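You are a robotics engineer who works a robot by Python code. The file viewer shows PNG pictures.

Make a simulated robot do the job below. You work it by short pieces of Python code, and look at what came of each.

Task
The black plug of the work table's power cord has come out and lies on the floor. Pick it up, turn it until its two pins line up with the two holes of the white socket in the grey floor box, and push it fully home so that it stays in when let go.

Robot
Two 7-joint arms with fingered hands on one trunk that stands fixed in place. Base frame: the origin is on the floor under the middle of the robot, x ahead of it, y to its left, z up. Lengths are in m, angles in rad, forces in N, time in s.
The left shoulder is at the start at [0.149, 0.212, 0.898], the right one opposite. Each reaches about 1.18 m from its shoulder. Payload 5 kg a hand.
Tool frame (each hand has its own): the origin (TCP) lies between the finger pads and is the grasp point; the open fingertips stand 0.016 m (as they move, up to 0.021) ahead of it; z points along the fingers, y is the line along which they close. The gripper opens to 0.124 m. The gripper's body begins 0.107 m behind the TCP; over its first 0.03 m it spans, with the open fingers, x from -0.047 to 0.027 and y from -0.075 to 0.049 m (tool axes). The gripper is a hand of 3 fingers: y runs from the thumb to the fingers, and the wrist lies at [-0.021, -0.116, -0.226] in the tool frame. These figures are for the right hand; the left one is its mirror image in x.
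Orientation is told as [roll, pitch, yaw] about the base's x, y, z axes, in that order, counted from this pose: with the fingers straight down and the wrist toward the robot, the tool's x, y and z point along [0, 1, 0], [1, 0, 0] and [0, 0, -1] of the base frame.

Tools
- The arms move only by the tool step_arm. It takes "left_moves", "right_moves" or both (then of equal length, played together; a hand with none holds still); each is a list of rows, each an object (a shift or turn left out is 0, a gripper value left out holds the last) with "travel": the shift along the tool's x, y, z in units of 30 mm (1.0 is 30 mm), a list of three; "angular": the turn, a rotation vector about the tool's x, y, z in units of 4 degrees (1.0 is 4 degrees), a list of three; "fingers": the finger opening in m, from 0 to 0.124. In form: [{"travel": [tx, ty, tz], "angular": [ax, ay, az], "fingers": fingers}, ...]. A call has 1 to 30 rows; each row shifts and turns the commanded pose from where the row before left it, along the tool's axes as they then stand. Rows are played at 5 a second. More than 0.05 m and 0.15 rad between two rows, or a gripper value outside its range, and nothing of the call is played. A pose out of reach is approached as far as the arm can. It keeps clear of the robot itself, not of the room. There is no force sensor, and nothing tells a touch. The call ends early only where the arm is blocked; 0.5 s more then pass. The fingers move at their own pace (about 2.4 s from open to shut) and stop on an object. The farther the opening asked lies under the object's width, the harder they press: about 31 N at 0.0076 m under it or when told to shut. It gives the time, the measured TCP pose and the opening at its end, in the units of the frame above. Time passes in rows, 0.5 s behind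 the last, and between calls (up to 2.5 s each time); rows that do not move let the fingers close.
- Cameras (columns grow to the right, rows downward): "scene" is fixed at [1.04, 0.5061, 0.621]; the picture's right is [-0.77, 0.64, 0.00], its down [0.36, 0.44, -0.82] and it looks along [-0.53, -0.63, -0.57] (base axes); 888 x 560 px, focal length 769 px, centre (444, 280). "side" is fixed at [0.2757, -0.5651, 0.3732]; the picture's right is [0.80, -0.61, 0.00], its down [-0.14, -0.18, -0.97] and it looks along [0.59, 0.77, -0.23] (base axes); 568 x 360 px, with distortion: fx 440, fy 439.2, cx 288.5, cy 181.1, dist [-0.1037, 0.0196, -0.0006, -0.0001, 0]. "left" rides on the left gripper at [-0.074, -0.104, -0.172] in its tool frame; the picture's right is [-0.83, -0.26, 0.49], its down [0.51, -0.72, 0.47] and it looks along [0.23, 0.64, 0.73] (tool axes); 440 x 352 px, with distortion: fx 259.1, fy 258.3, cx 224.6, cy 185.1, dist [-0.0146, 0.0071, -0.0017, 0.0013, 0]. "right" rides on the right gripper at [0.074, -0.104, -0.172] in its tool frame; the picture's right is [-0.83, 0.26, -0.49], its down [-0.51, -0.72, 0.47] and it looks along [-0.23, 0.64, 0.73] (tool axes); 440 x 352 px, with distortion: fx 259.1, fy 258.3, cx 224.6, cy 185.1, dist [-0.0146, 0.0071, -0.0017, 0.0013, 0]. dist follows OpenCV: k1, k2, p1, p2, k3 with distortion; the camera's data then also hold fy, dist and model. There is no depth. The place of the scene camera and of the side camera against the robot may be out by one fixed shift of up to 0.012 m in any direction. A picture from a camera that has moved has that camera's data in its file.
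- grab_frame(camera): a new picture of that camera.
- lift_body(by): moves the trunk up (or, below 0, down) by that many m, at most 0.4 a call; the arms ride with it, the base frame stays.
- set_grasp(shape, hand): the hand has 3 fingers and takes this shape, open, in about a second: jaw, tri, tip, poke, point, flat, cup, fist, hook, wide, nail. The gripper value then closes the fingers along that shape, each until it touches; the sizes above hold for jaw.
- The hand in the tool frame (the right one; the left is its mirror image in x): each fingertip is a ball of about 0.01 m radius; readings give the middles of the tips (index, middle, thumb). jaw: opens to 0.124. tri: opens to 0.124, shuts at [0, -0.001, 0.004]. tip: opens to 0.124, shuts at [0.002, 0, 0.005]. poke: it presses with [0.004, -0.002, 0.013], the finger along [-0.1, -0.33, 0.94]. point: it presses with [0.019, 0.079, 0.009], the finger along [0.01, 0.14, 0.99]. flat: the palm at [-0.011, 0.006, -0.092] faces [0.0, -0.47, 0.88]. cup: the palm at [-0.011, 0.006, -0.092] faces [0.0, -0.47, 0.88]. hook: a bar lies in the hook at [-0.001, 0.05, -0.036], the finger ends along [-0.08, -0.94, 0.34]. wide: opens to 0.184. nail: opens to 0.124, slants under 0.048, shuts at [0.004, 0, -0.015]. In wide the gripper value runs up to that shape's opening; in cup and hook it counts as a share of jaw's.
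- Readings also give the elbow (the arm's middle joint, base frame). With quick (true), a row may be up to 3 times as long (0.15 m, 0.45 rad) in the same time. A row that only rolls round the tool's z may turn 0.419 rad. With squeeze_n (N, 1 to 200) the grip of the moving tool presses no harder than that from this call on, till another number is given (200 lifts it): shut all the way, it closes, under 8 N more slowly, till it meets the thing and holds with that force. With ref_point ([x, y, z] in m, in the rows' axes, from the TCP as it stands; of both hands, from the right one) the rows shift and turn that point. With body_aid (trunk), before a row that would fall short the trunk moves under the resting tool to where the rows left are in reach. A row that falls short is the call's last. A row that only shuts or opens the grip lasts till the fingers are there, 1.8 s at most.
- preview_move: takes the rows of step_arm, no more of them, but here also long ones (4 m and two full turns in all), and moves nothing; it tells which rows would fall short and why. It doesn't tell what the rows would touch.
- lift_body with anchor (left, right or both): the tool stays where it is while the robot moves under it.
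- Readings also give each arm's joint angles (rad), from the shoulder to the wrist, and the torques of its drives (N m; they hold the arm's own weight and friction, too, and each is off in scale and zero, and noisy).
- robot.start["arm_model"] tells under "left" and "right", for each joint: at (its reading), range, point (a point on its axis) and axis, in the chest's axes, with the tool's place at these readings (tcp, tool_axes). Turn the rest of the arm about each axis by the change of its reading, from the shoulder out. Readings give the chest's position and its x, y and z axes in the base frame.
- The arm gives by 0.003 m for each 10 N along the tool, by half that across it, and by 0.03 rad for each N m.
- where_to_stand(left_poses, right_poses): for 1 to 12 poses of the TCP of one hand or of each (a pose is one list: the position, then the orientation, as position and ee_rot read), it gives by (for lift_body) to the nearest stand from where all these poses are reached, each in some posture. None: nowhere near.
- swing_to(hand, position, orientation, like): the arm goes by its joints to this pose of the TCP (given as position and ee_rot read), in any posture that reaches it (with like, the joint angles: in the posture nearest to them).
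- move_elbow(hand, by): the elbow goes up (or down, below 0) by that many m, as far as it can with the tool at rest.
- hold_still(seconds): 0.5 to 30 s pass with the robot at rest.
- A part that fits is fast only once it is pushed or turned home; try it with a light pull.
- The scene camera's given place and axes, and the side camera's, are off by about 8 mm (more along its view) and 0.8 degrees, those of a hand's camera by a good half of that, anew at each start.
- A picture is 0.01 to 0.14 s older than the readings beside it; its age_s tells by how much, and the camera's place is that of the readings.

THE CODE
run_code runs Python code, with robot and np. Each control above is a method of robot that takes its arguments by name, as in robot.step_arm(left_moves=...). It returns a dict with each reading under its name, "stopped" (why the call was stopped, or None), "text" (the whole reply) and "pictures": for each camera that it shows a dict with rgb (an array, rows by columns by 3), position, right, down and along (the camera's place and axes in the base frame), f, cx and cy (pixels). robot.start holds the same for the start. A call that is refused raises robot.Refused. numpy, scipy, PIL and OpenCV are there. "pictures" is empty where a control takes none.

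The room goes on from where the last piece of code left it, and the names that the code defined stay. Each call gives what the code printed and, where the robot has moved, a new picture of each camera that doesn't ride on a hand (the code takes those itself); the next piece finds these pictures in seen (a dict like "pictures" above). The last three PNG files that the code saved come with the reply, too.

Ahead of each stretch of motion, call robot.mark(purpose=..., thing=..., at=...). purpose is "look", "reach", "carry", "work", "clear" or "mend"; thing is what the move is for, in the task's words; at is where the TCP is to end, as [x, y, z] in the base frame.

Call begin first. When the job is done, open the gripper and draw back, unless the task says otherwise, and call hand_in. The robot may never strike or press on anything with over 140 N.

Request:
begin()

```text
The code runs in /workdir/runs/start0.
t: 0.0
left_position: [0.6278, 0.2964, 0.2485]
left_ee_rot: [-0.002, 0.001, -0.001]
left_width: 0.1235
left_shape: jaw
left_fingertips: [[-0.009, 0.0711, 0.0043], [0.0156, 0.0715, 0.0049], [0.0002, -0.0716, 0.0013]]
left_joint angles: [0.543, 0.298, 0.014, 1.974, 0.223, -1.068, 0.119]
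left_joint torques: [8.04, 9.63, 4.84, 15.48, -0.11, 1.45, 0.03]
left_elbow: [0.0724, 0.3534, 0.4493]
right_position: [0.749, -0.2565, 0.2971]
right_ee_rot: [0.002, 0.0, 0.001]
right_width: 0.1235
right_shape: jaw
right_fingertips: [[0.0096, 0.0721, 0.004], [-0.0154, 0.0717, 0.0048], [0.0004, -0.0718, 0.0026]]
right_joint angles: [0.827, 0.251, -0.072, 1.836, 0.176, -1.206, 0.141]
right_joint torques: [23.72, 8.59, 5.29, 16.71, 0.18, 1.33, 0.31]
right_elbow: [0.2032, -0.3269, 0.4372]
trunk travel left (down, up): [-0.1, 0.463]
chest position: [0.1347, -0.0005, 0.9127]
chest axes: [[0.7025, 0.0001, -0.7117], [-0.0002, 1.0, 0.0], [0.7117, 0.0001, 0.7025]]
at 0 s; pictures: scene, side
```

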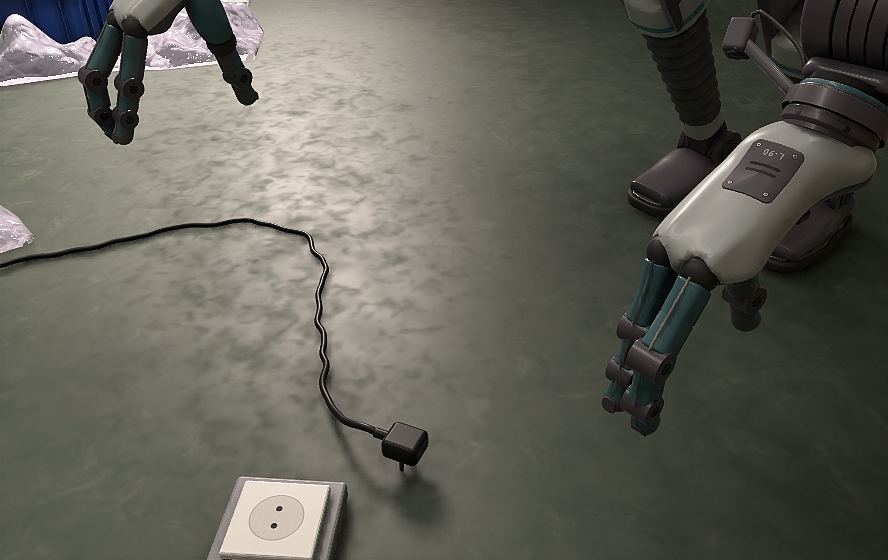

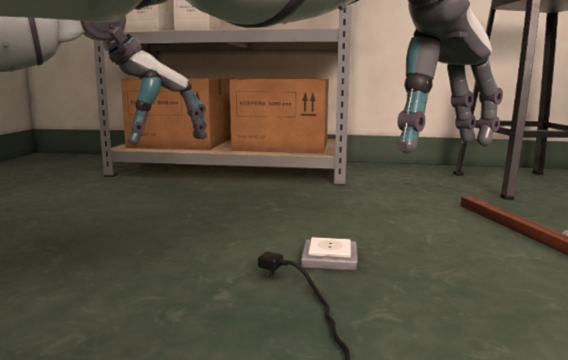

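```python
import numpy as np, cv2
from PIL import Image
print(robot.start.keys())
for k,v in robot.start['pictures'].items():
    print(k,{a:(b if a!='rgb' else b.shape) for a,b in v.items()})
print(robot.start['arm_model'])
P={}
for c in ['left','right']:
    r=robot.grab_frame(camera=c)
    P[c]=r['pictures'][c]
    print({a:(b if a!='rgb' else b.shape) for a,b in P[c].items()})
sc=robot.start['pictures']['scene']['rgb']
Image.fromarray(sc[390:560,190:470]).resize((1400,850),Image.LANCZOS).save('sc.png')
sd=robot.start['pictures']['side']['rgb']
Image.fromarray(sd[220:300,240:380]).resize((1260,720),Image.LANCZOS).save('sd.png')
Image.fromarray(np.hstack([P['left']['rgb'],P['right']['rgb']])).resize((1760,704),Image.LANCZOS).save('hands.png')
```

```text
dict_keys(['stopped', 'text', 't', 'left_position', 'left_ee_rot', 'left_width', 'left_shape', 'left_fingertips', 'left_joint angles', 'left_joint torques', 'left_elbow', 'right_position', 'right_ee_rot', 'right_width', 'right_shape', 'right_fingertips', 'right_joint angles', 'right_joint torques', 'right_elbow', 'trunk travel left (down, up)', 'chest position', 'chest axes', 'pictures', 'arm_model'])
scene {'position': array([1.04  , 0.5061, 0.621 ]), 'right': array([-0.7682,  0.6402,  0.    ]), 'down': array([ 0.3639,  0.4366, -0.8228]), 'along': array([-0.5267, -0.6321, -0.5684]), 'f': 769.3, 'cx': 444.0, 'cy': 280.0, 'age_s': 0.077, 'rgb': (560, 888, 3)}
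right {'position': array([ 0.6451, -0.1823,  0.4676]), 'right': array([ 0.2622, -0.8301,  0.492 ]), 'down': array([-0.7206, -0.5076, -0.4724]), 'along': array([ 0.6418, -0.2307, -0.7313]), 'f': 259.1, 'cx': 224.6, 'cy': 185.1, 'fy': 258.3, 'dist': array([-0.0146,  0.0071, -0.0017,  0.0013,  0.    ]), 'model': 'radial', 'age_s': 0.097, 'rgb': (352, 440, 3)}
left {'position': array([0.525 , 0.2217, 0.4206]), 'right': array([-0.2617, -0.8305, -0.4918]), 'down': array([-0.7216,  0.5067, -0.4718]), 'along': array([ 0.641 ,  0.2314, -0.7319]), 'f': 259.1, 'cx': 224.6, 'cy': 185.1, 'fy': 258.3, 'dist': array([-0.0146,  0.0071, -0.0017,  0.0013,  0.    ]), 'model': 'radial', 'age_s': 0.08, 'rgb': (352, 440, 3)}
side {'position': array([ 0.2757, -0.5651,  0.3732]), 'right': array([ 0.7954, -0.6061,  0.    ]), 'down': array([-0.1377, -0.1807, -0.9739]), 'along': array([ 0.5903,  0.7746, -0.2271]), 'f': 440.0, 'cx': 288.5, 'cy': 181.1, 'fy': 439.2, 'dist': array([-1.037e-01,  1.960e-02, -6.000e-04, -1.000e-04,  0.000e+00]), 'model': 'radial', 'age_s': 0.1, 'rgb': (360, 568, 3)}
{'left': {'at': [0.5421, 0.29897, 0.01379, 1.97379, 0.2241, -1.06867, 0.11833], 'range': [[-1.15192, 2.96706], [-0.40143, 2.56563], [-2.56563, 2.56563], [0.03491, 2.51327], [-2.86234, 2.86234], [-2.00713, 2.00713], [-3.00197, 3.00197]], 'point': [[0.02, 0.1279, 0.0], [0.02, 0.2117, 0.0], [0.0908, 0.254, -0.1175], [0.2866, 0.3531, -0.373], [0.3986, 0.3484, -0.2798], [0.5766, 0.3174, -0.0399], [0.6311, 0.3174, -0.0472]], 'axis': [[0.0, -1.0, 0.0], [0.8566, 0.0, 0.516], [-0.4931, -0.2945, 0.8186], [0.1638, -0.9556, -0.2451], [-0.5926, 0.1033, -0.7989], [-0.0155, -0.993, -0.1169], [-0.9912, -0.0001, 0.1327]], 'slides': [False, False, False, False, False, False, False], 'tcp': [0.8184, 0.2961, -0.1159], 'tool_axes':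 [[-0.0001, 1.0, -0.0001], [0.7025, 0.0002, 0.7117], [0.7117, 0.0001, -0.7025]]}, 'right': {'at': [0.82729, 0.25185, -0.07069, 1.83609, 0.17575, -1.20532, 0.14067], 'range': [[-1.15192, 2.96706], [-0.40143, 2.56563], [-2.56563, 2.56563], [0.03491, 2.51327], [-2.86234, 2.86234], [-2.00713, 2.00713], [-3.00197, 3.00197]], 'point': [[0.02, -0.128, 0.0], [0.02, -0.2117, 0.0], [0.1223, -0.2475, -0.0941], [0.3858, -0.3285, -0.2876], [0.4844, -0.3179, -0.1807], [0.6276, -0.2785, 0.0802], [0.6821, -0.2785, 0.0729]], 'axis': [[0.0, -1.0, 0.0], [-0.6768, 0.0, -0.7361], [0.7129, -0.2492, -0.6555], [-0.1352, -0.966, 0.2203], [0.4771, 0.1314, 0.869], [0.0187, -0.9901, 0.1394], [0.9911, 0.0001, -0.1328]], 'slides': [False, False, False, False, False, False, False], 'tcp': [0.8695, -0.2571, 0.0042], 'tool_axes': [[-0.0001, 1.0, -0.0003], [0.7025, 0.0003, 0.7116], [0.7116, -0.0002, -0.7025]]}}
{'position': array([0.525 , 0.2217, 0.4206]), 'right': array([-0.2617, -0.8305, -0.4918]), 'down': array([-0.7216,  0.5067, -0.4718]), 'along': array([ 0.641 ,  0.2314, -0.7319]), 'f': 259.1, 'cx': 224.6, 'cy': 185.1, 'fy': 258.3, 'dist': array([-0.0146,  0.0071, -0.0017,  0.0013,  0.    ]), 'model': 'radial', 'age_s': 0.08, 'rgb': (352, 440, 3)}
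{'position': array([ 0.6451, -0.1823,  0.4676]), 'right': array([ 0.2622, -0.8301,  0.492 ]), 'down': array([-0.7206, -0.5076, -0.4724]), 'along': array([ 0.6418, -0.2307, -0.7313]), 'f': 259.1, 'cx': 224.6, 'cy': 185.1, 'fy': 258.3, 'dist': array([-0.0146,  0.0071, -0.0017,  0.0013,  0.    ]), 'model': 'radial', 'age_s': 0.097, 'rgb': (352, 440, 3)}
at 0 s; pictures: sc.png, sd.png, hands.png
```

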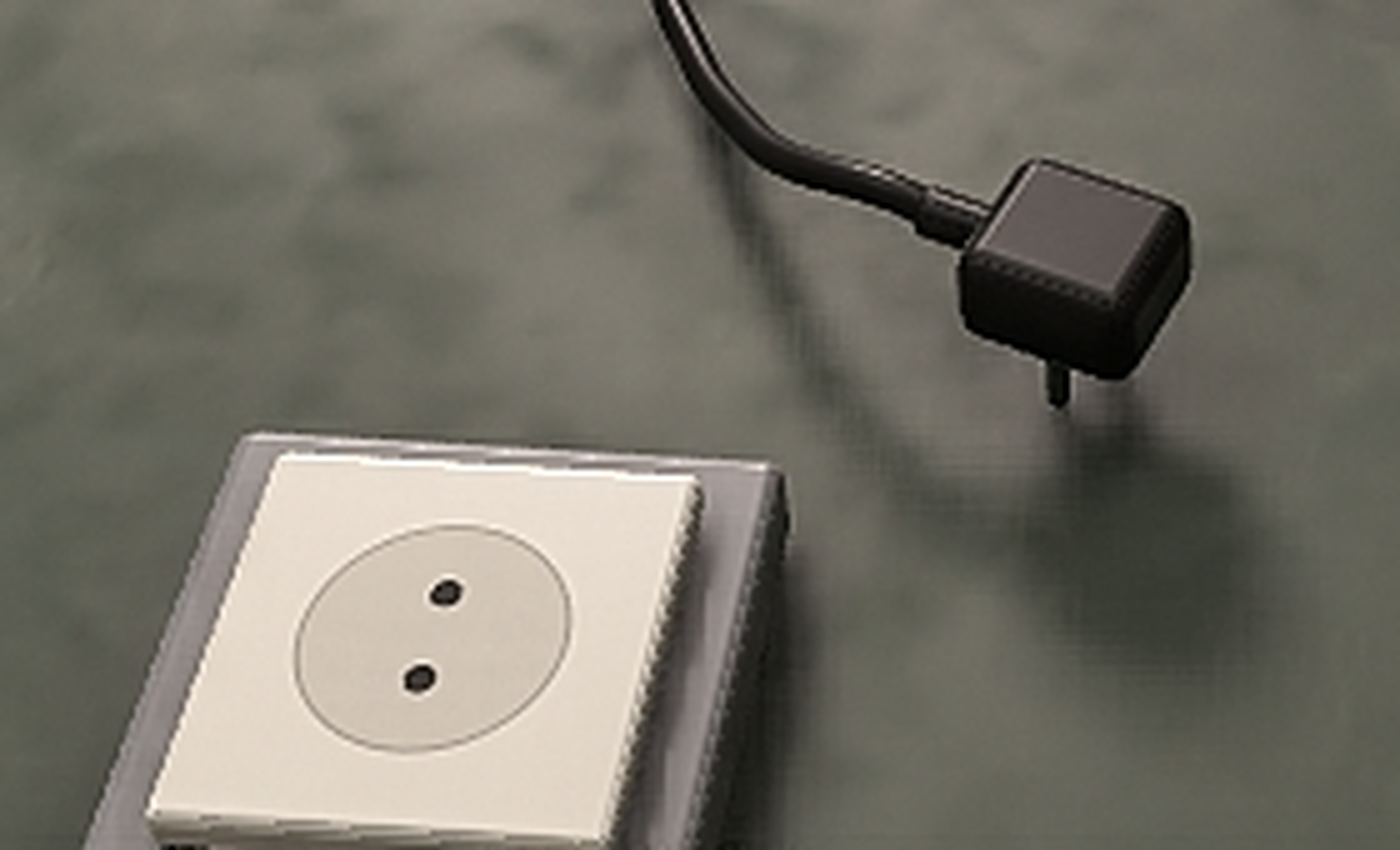

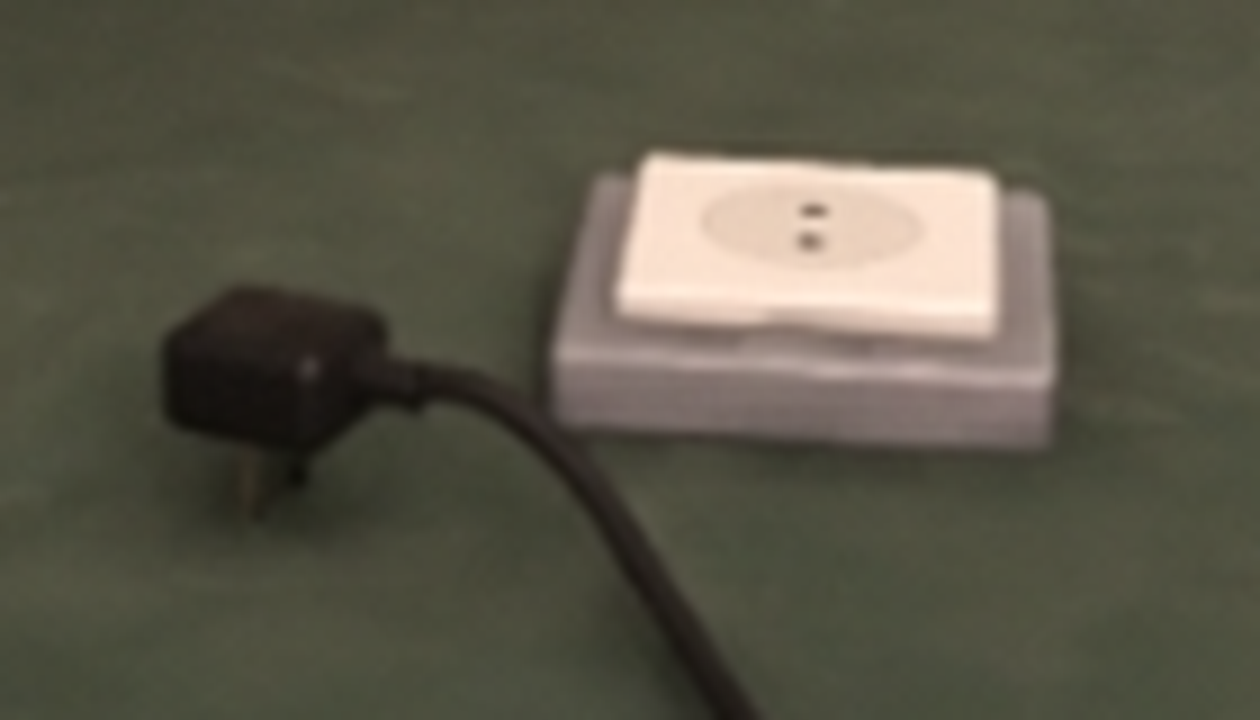

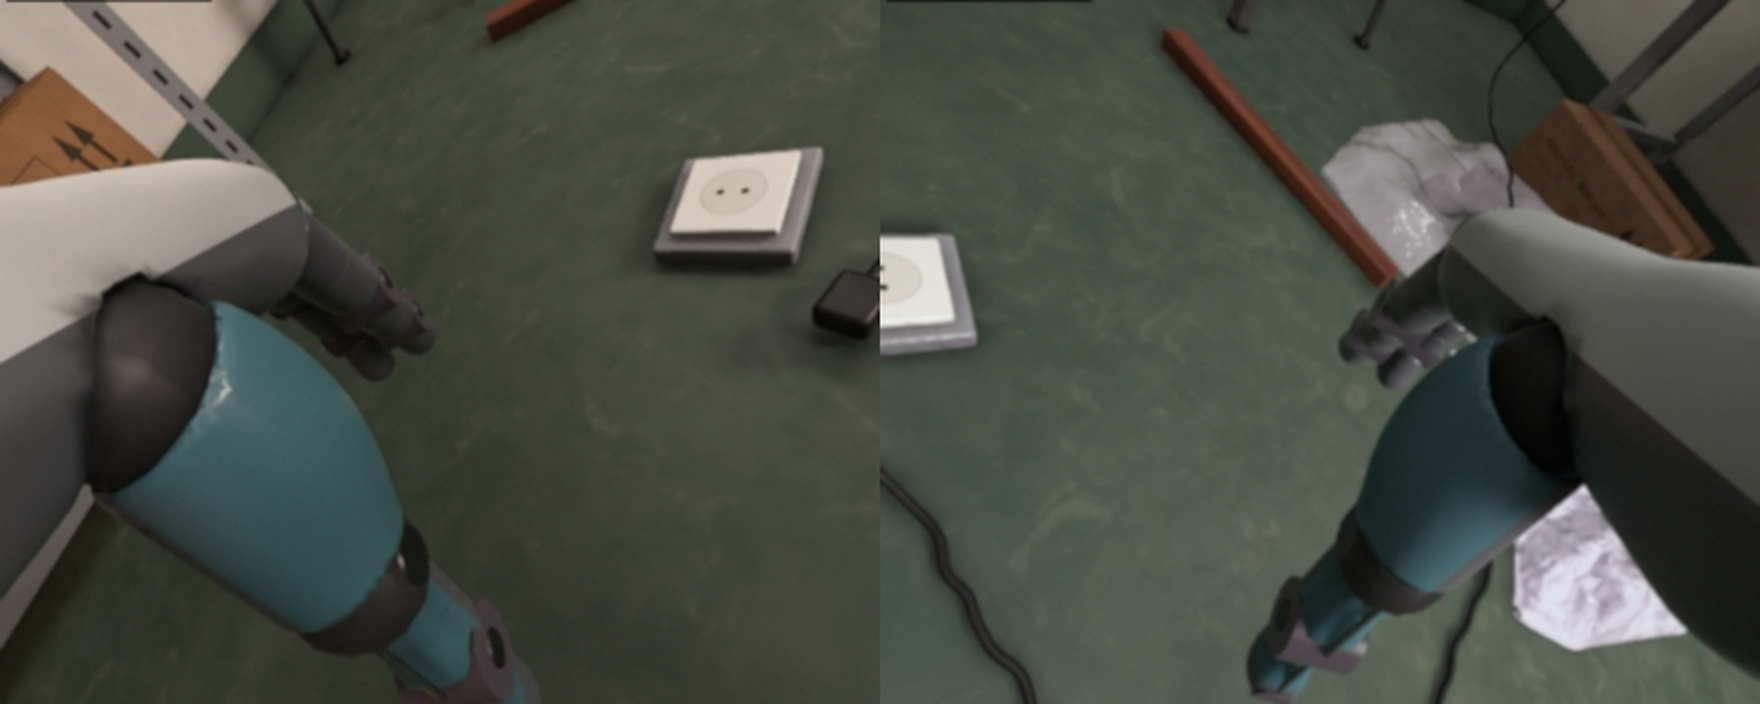

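```python
def Kd(c):
    K=np.array([[c['f'],0,c['cx']],[0,c.get('fy',c['f']),c['cy']],[0,0,1.]])
    return K,np.array(c.get('dist',np.zeros(5)),float)
def Rc(c): return np.array([c['right'],c['down'],c['along']])
def ray(c,uv):
    K,d=Kd(c)
    p=cv2.undistortPoints(np.array([[uv]],float),K,d)[0,0]
    v=Rc(c).T@np.array([p[0],p[1],1.]); return np.array(c['position']),v/np.linalg.norm(v)
def proj(c,X):
    K,d=Kd(c); X=np.atleast_2d(X).astype(float)
    Xc=(X-np.array(c['position']))@Rc(c).T
    return cv2.projectPoints(Xc,np.zeros(3),np.zeros(3),K,d)[0][:,0]
def onz(c,uv,z):
    o,v=ray(c,uv); return o+v*(z-o[2])/v[2]
def tri(obs):
    A=np.zeros((3,3));b=np.zeros(3);rs=[]
    for c,uv in obs:
        o,v=ray(c,uv);M=np.eye(3)-np.outer(v,v);A+=M;b+=M@o;rs.append((o,M))
    X=np.linalg.solve(A,b)
    return X,[float(np.linalg.norm(M@(X-o))) for o,M in rs]
S0=robot.start['pictures']['scene'];D0=robot.start['pictures']['side'];L0=P['left'];R0=P['right']
np.set_printoptions(precision=4,suppress=True)
def s(x,y): return (190+x/5-0.5,390+y/5-0.5)
def d(x,y): return (240+x/9-0.5,220+y/9-0.5)
def l(x,y): return (x/2-0.25,y/2-0.25)
def r_(x,y): return (x/2-440-0.25,y/2-0.25)
print('hole1',tri([(S0,s(445,593)),(D0,d(810,241))]),tri([(S0,s(445,593)),(D0,d(810,241)),(L0,l(745,190))]))
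print('hole2',tri([(S0,s(420,678)),(D0,d(813,210))]),tri([(S0,s(420,678)),(D0,d(813,210)),(L0,l(720,192))]))
for nm,a,b,c in [('c1',s(282,455),d(997,312),l(801,150)),('c2',s(697,477),d(617,295),l(779,232)),('c3',s(607,833),d(648,155),l(670,231)),('c4',s(148,812),d(995,173),l(693,159))]:
    print(nm,tri([(S0,a),(D0,b)]),tri([(S0,a),(L0,c)]),tri([(S0,a),(D0,b),(L0,c)]))
print('pin',tri([(S0,s(1058,405)),(D0,d(297,485))]),tri([(S0,s(1058,405)),(D0,d(255,517))]))
print('pin floor',onz(S0,s(1058,405),0),onz(D0,d(297,485),0),onz(D0,d(255,517),0))
print('relief',tri([(S0,s(925,210)),(D0,d(417,385))]))
print('top',tri([(S0,s(1075,225)),(D0,d(275,325))]))
def crop(c,x0,y0,x1,y1,k,name,gain=1.,gamma=1.):
    im=c['rgb'][y0:y1,x0:x1].astype(float)/255
    im=np.clip(gain*im**gamma,0,1)
    im=Image.fromarray((im*255).astype(np.uint8)).resize(((x1-x0)*k,(y1-y0)*k),Image.BICUBIC)
    if name: im.save(name)
    return im
crop(S0,360,410,445,485,12,'a.png',1.3,0.6)
crop(D0,250,243,300,283,20,'b.png',1.6,0.7)
crop(L0,390,120,440,180,16,'c.png',1.6,0.7)
```

```text
hole1 (array([0.8561, 0.0517, 0.0406]), [0.004029613966790634, 0.004029613966791081]) (array([0.8533, 0.0441, 0.0426]), [0.0069971638364812235, 0.007039439277898809, 0.008688506551641259])
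hole2 (array([0.8693, 0.0655, 0.0408]), [0.00381526367331343, 0.003815263673313455]) (array([0.8667, 0.0581, 0.0426]), [0.006723022924615233, 0.006816779866404371, 0.008499961005548862])
c1 (array([0.8636, 0.0004, 0.0383]), [0.0033634074404329272, 0.0033634074404331475]) (array([ 0.8645, -0.0152,  0.0346]), [0.00728791032789713, 0.0072879103278970245]) (array([ 0.86  , -0.008 ,  0.0409]), [0.007941121421491887, 0.006748975085201661, 0.00984781878890834])
c2 (array([0.8039, 0.0569, 0.0386]), [0.004394275138882317, 0.004394275138882463]) (array([0.8047, 0.0433, 0.0323]), [0.004546293322529319, 0.004546293322529339]) (array([0.8008, 0.0498, 0.0397]), [0.006804450421264701, 0.006625468576951087, 0.007094594070473096])
c3 (array([0.8608, 0.1152, 0.0414]), [0.0034594914574312833, 0.003459491457431253]) (array([0.8628, 0.1047, 0.0378]), [0.004800233314013932, 0.004800233314013941]) (array([0.8589, 0.1089, 0.0425]), [0.005573900207213452, 0.006030602056224947, 0.007142377343493365])
c4 (array([0.9207, 0.0589, 0.04  ]), [0.0029025609949454635, 0.0029025609949453676]) (array([0.923 , 0.0473, 0.0391]), [0.006833315338859133, 0.006833315338859238]) (array([0.9187, 0.0519, 0.0426]), [0.006457273495397715, 0.006443089481162674, 0.009359942670531222])
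pin (array([0.725 , 0.0668, 0.0111]), [0.004893544777858536, 0.0048935447778587614]) (array([0.7186, 0.0656, 0.006 ]), [0.009366244238974237, 0.009366244238974294])
pin floor [0.7233 0.056  0.    ] [0.7346 0.089  0.    ] [0.7181 0.0813 0.    ]
relief (array([0.7316, 0.0327, 0.0445]), [0.005180473421807891, 0.005180473421808087])
top (array([0.7152, 0.061 , 0.0521]), [0.0044391792545428865, 0.004439179254543047])
at 0 s; pictures: a.png, b.png, c.png
```

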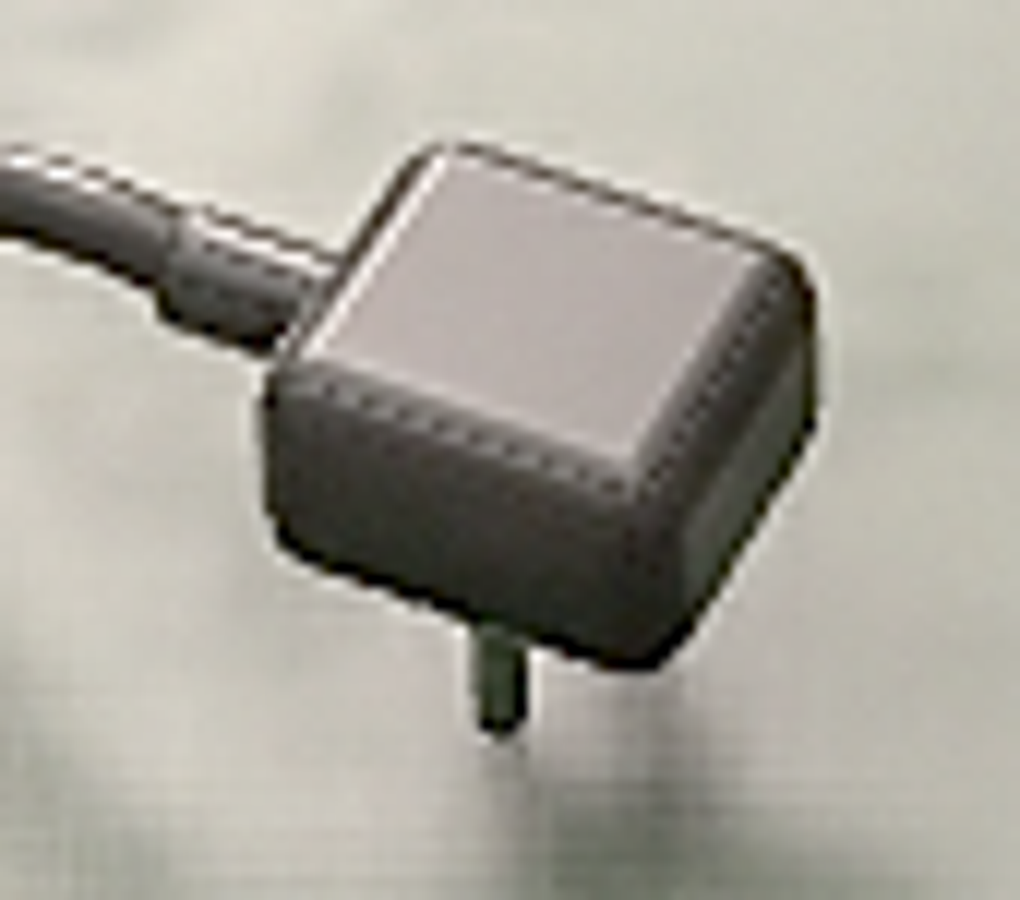

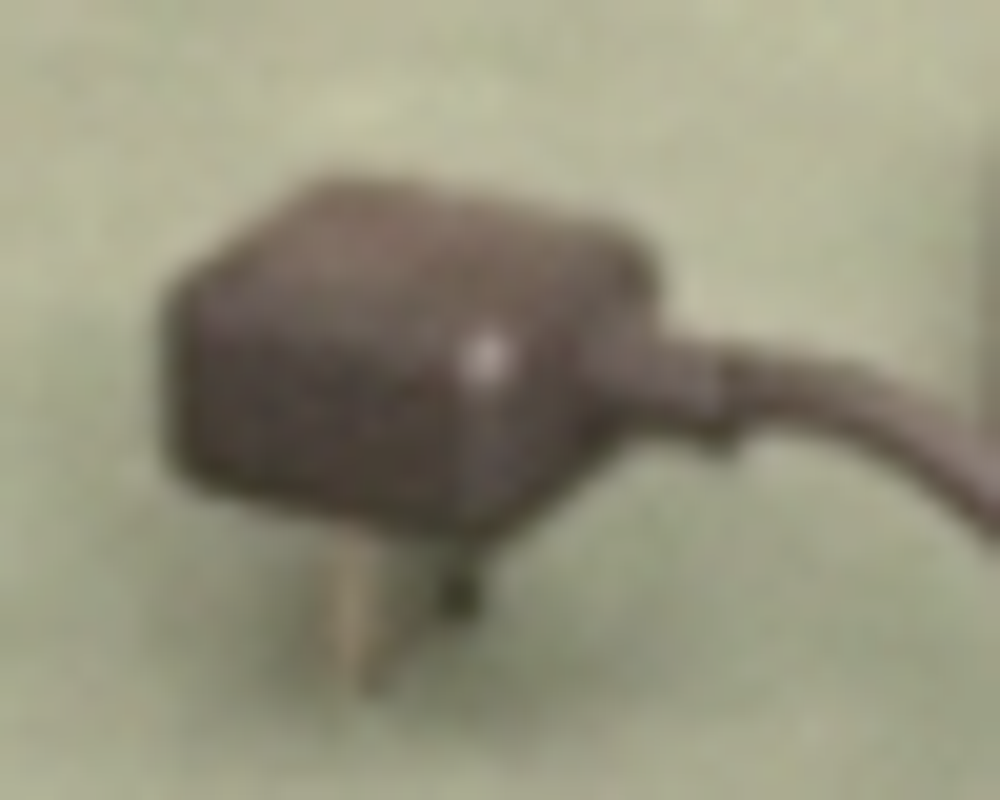

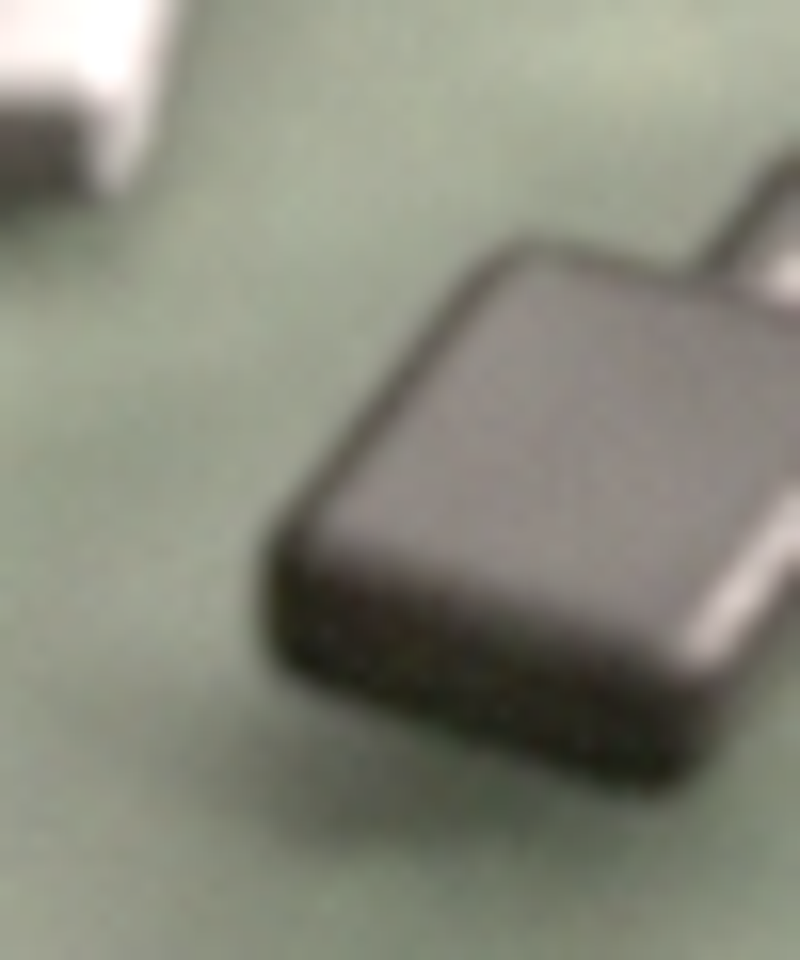

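```python
def avg(cam,n=8):
    ims=[];c=None
    for i in range(n):
        r=robot.grab_frame(camera=cam);c=r['pictures'][cam];ims.append(c['rgb'].astype(float))
    c=dict(c);c['rgb']=np.mean(ims,0);c['read']={k:v for k,v in r.items() if k not in('pictures','text')}
    return c
S0=avg('scene');D0=avg('side');L0=avg('left');R0=avg('right')
print(S0['read']['t'],R0['read'])
for h in ['right','left']:
    print(h,robot.where_to_stand(**{h+'_poses':[[0.715,0.06,0.036,0,0,0.48],[0.862,0.055,0.045,0,0,0.8],[0.862,0.055,0.12,0,0,0.8]]})['text'])
crop(S0,195,465,365,560,8,'a.png')
crop(D0,295,230,365,275,18,'b.png')
crop(L0,320,65,420,140,12,'c.png')
```

```text
Traceback (most recent call last):
  File "code3", line 9, in <module>
    print(S0['read']['t'],R0['read'])
          ~~~~~~~~~~^^^^^
KeyError: 't'
at 0 s; pictures: none, as the robot has not moved
```

```python
print(S0['read'])
for h in ['right','left']:
    print(h,robot.where_to_stand(**{h+'_poses':[[0.715,0.06,0.036,0,0,0.48],[0.862,0.055,0.045,0,0,0.8],[0.862,0.055,0.12,0,0,0.8]]})['text'])
crop(S0,195,465,365,560,8,'a.png')
crop(D0,295,230,365,275,18,'b.png')
crop(L0,320,65,420,140,12,'c.png')
```

```text
{'stopped': None, 'taken': ''}
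right by: -0.1
left by: -0.1
at 0 s; pictures: scene, side, a.png, b.png, c.png
```

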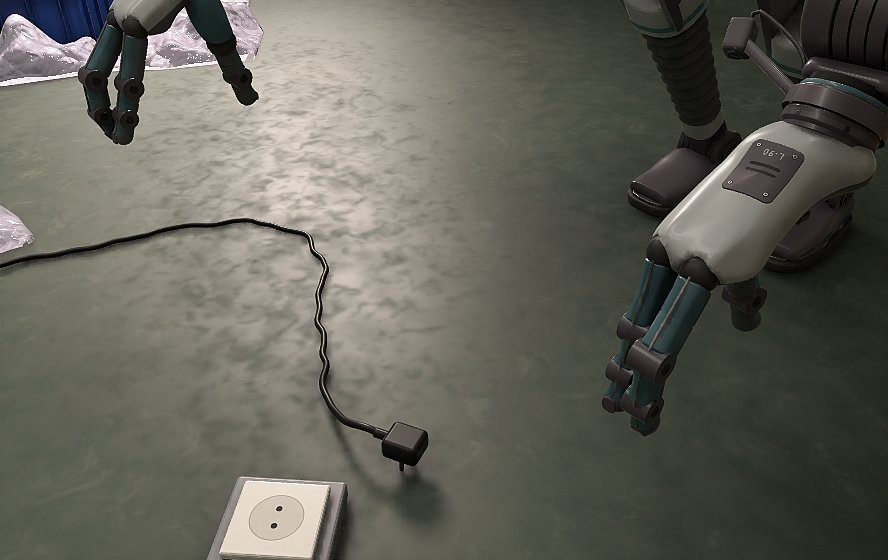

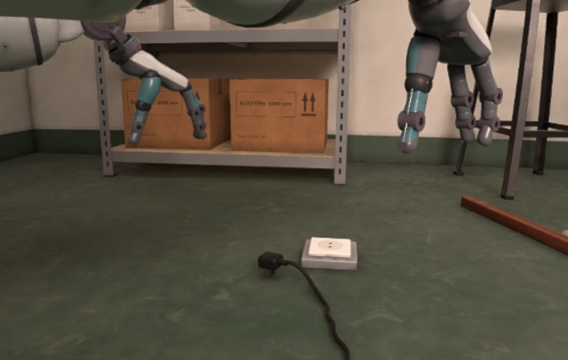

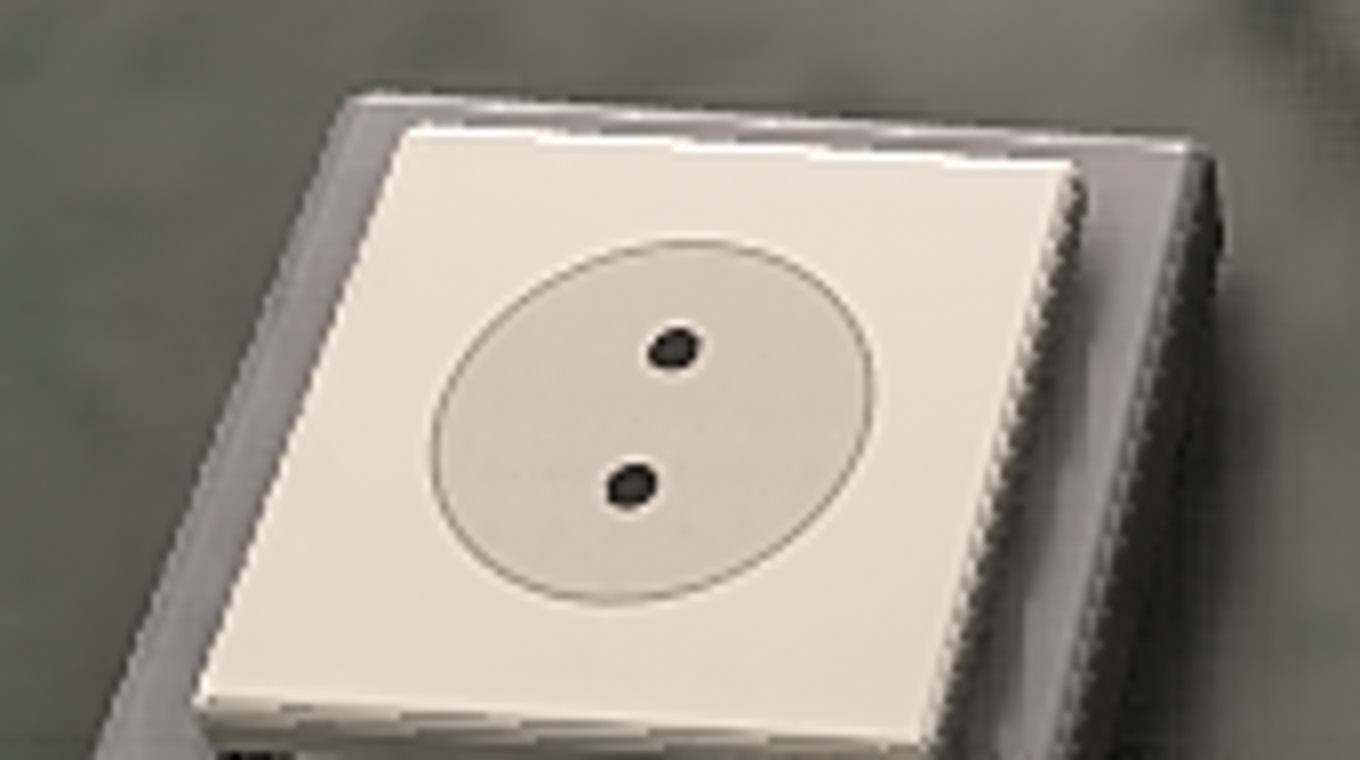

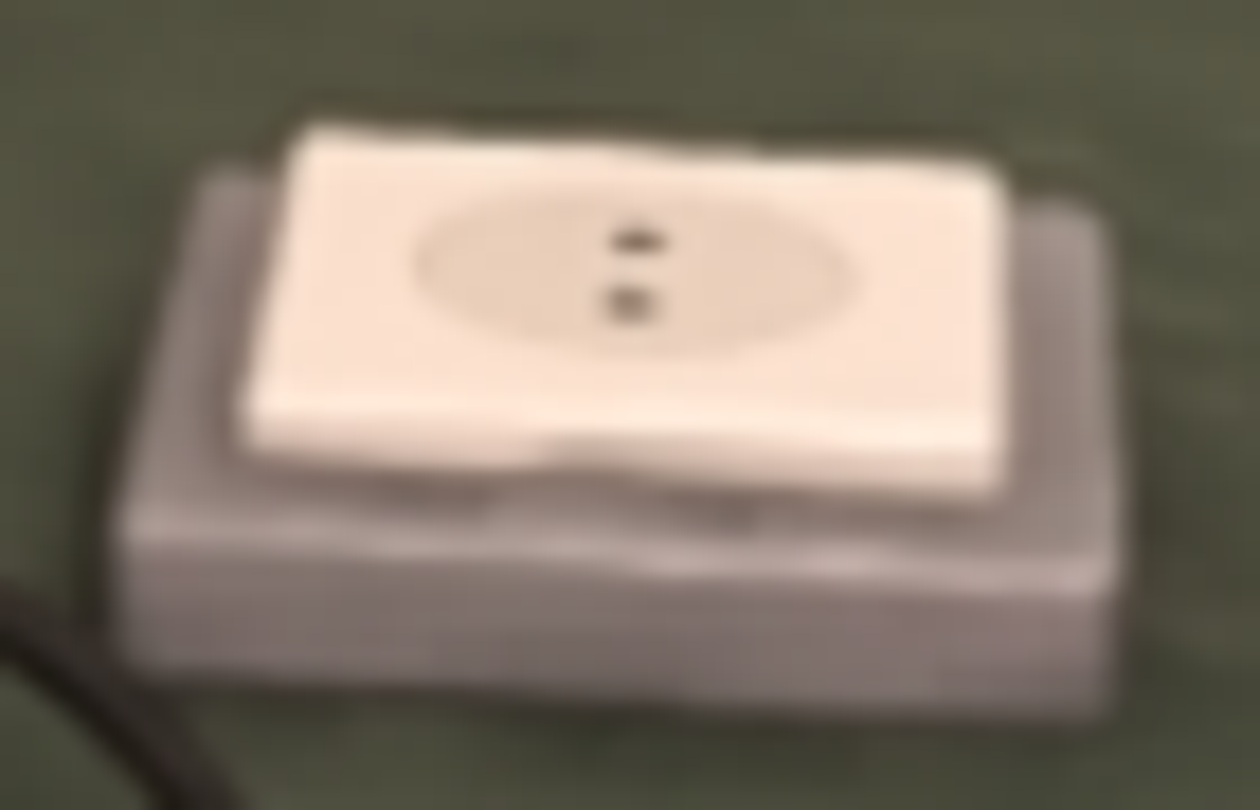

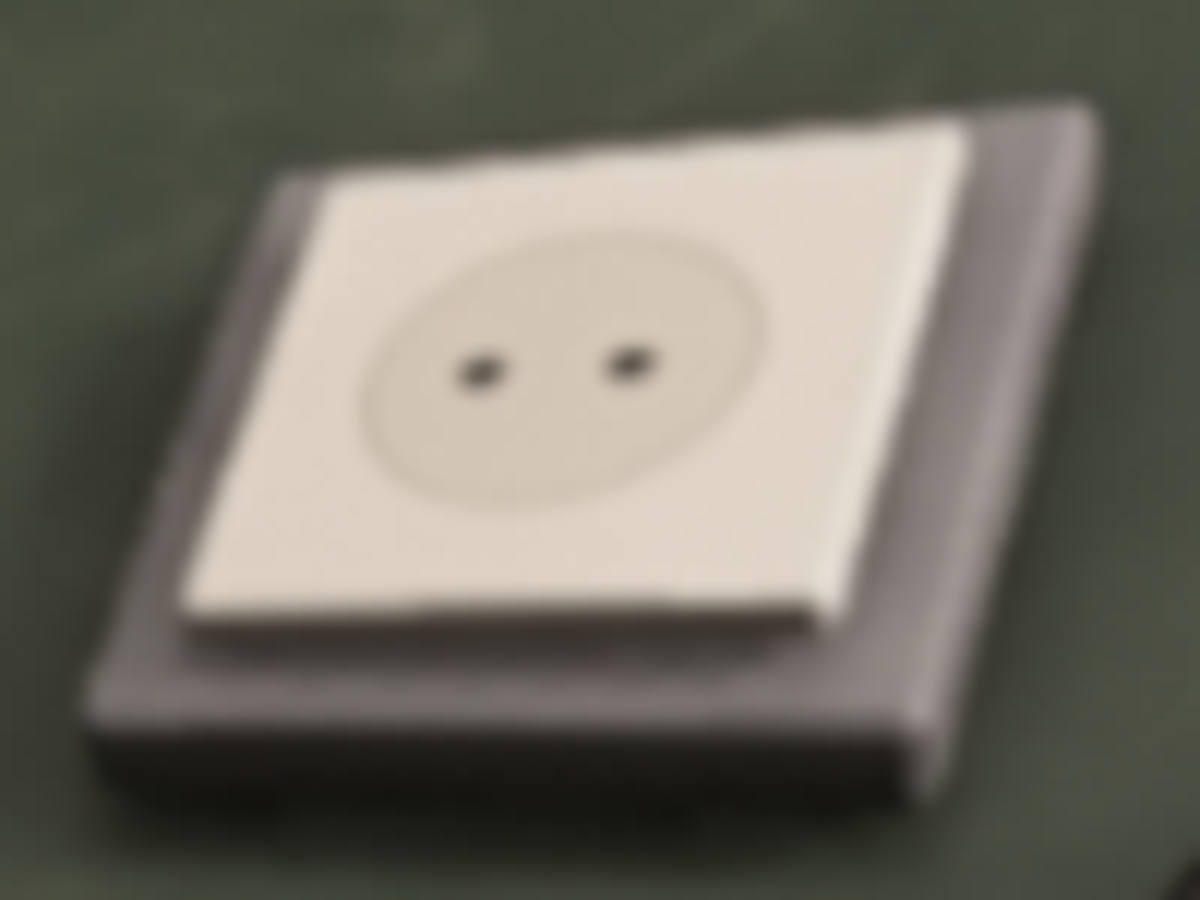

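```python
from scipy.spatial.transform import Rotation as Rot
from PIL import ImageDraw
B0=np.array([[0,1,0],[1,0,0],[0,0,-1.]]).T
def Rt(rpy): return Rot.from_euler('xyz',rpy).as_matrix()@B0
def tips(rd,h): return np.array(rd[h+'_position'])+np.array(rd[h+'_fingertips'])@Rt(rd[h+'_ee_rot']).T
st=robot.start
def view(c,x0,y0,x1,y1,k,pts=None,gain=1.,gamma=1.,rad=None,lines=None,grid=False):
    im=crop(c,x0,y0,x1,y1,k,None,gain,gamma);dr=ImageDraw.Draw(im)
    f=lambda p:((p[0]-x0+0.5)*k,(p[1]-y0+0.5)*k)
    if pts is not None:
        for i,p in enumerate(pts):
            x,y=f(p);dr.line([x-4,y,x+4,y],fill='red');dr.line([x,y-4,x,y+4],fill='red')
            if rad is not None:
                q=rad[i]*k;dr.ellipse([x-q,y-q,x+q,y+q],outline='yellow')
    if lines is not None:
        for ln in lines: dr.line([f(p) for p in ln],fill='red')
    return im
def cat(ims,name):
    W=sum(i.width for i in ims);H=max(i.height for i in ims);o=Image.new('RGB',(W,H));x=0
    for i in ims:o.paste(i,(x,0));x+=i.width
    o.save(name)
def radp(c,X,r): return c['f']*r/((np.atleast_2d(X)-c['position'])@c['along'])
T=np.vstack([tips(st,'right'),tips(st,'left')])
print(T);print(proj(S0,T));print(proj(D0,T));print(proj(R0,T[:3]),proj(L0,T[3:]))
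a=view(S0,70,60,280,160,6,proj(S0,T),1.2,.7,radp(S0,T,.01));a.save('a.png')
a=view(S0,590,280,790,450,6,proj(S0,T),1.2,.6,radp(S0,T,.01));a.save('b.png')
cat([view(D0,115,95,220,165,7,proj(D0,T),1.2,.7,radp(D0,T,.01)),view(D0,390,95,510,165,7,proj(D0,T),1.2,.7,radp(D0,T,.01))],'c.png')
```

```text
[[ 0.8211 -0.2468  0.2931]
 [ 0.8207 -0.2718  0.2923]
 [ 0.6772 -0.2562  0.2945]
 [ 0.6989  0.2873  0.2441]
 [ 0.6993  0.3119  0.2435]
 [ 0.5562  0.2967  0.2473]]
[[133.4922 142.8716]
 [124.7115 135.6893]
 [256.4464 104.1985]
 [620.3378 410.7195]
 [648.553  431.6294]
 [748.8045 331.3331]]
[[465.957  140.8862]
 [482.6968 143.7318]
 [405.2076 150.6866]
 [204.5454 140.7726]
 [199.6355 139.8445]
 [137.6585 144.9849]]
[[238.6619 173.3209]
 [258.3777 186.7886]
 [200.5305 335.1662]] [[211.2071 176.0347]
 [191.5806 188.5267]
 [247.9572 336.9857]]
at 0 s; pictures: a.png, b.png, c.png
```

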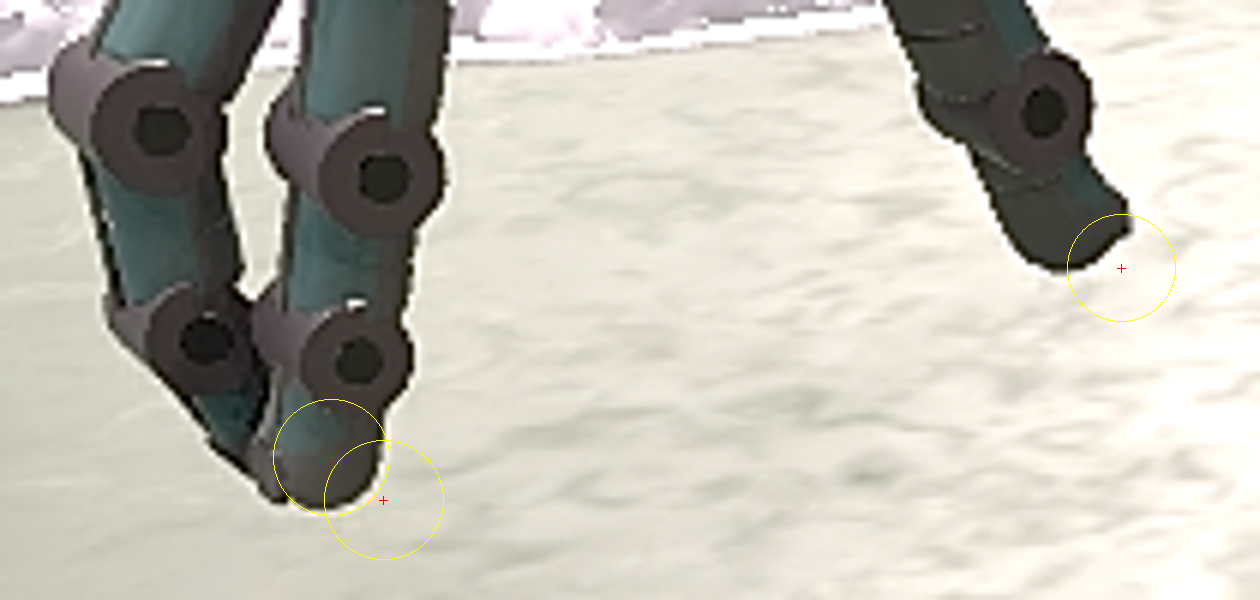

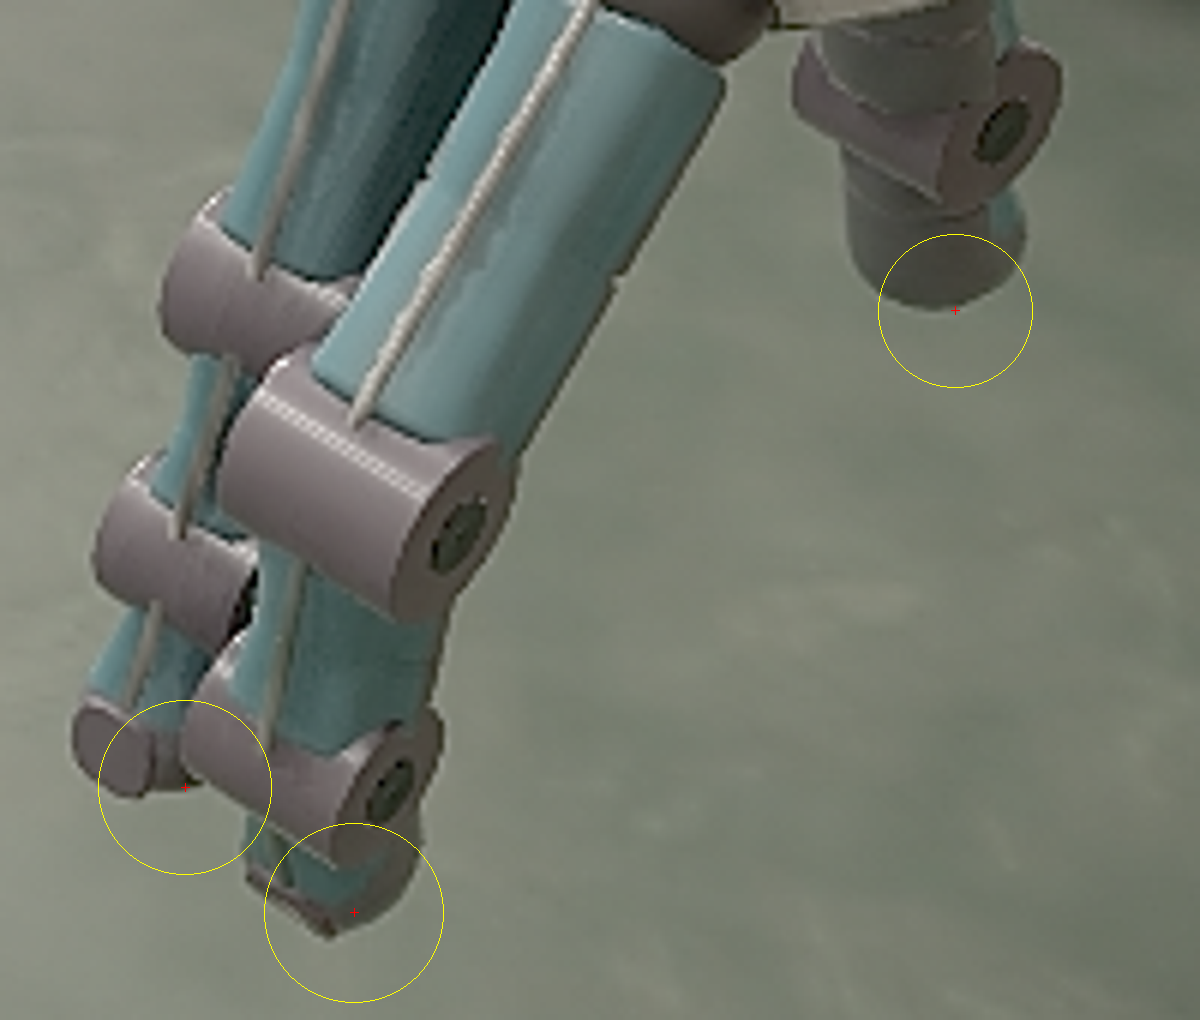

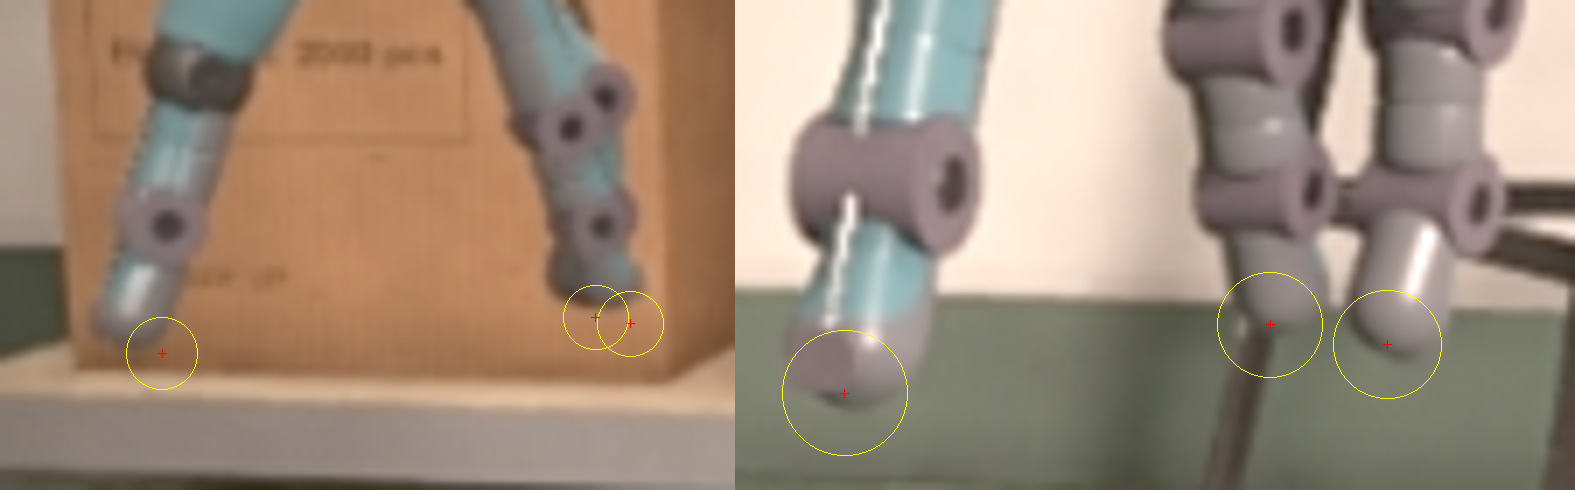

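```python
cat([view(R0,215,140,285,210,10,proj(R0,T[:3]),1.2,.7,radp(R0,T[:3],.01)),view(L0,165,140,235,210,10,proj(L0,T[3:]),1.2,.7,radp(L0,T[3:],.01))],'a.png')
crop(R0,0,105,60,185,12,'b.png')
print(robot.preview_move(right_moves=[{"travel":[0.31/0.03,-0.034/0.03,0.2/0.03],"angular":[0,0,-7]}])['text'])
```

```text
every row is in reach
right fingertips at the last pose, as now bent (base frame): [[0.773, 0.094, 0.093], [0.786, 0.073, 0.092], [0.651, 0.019, 0.095]]
at 0 s; pictures: scene, side, a.png, b.png
```

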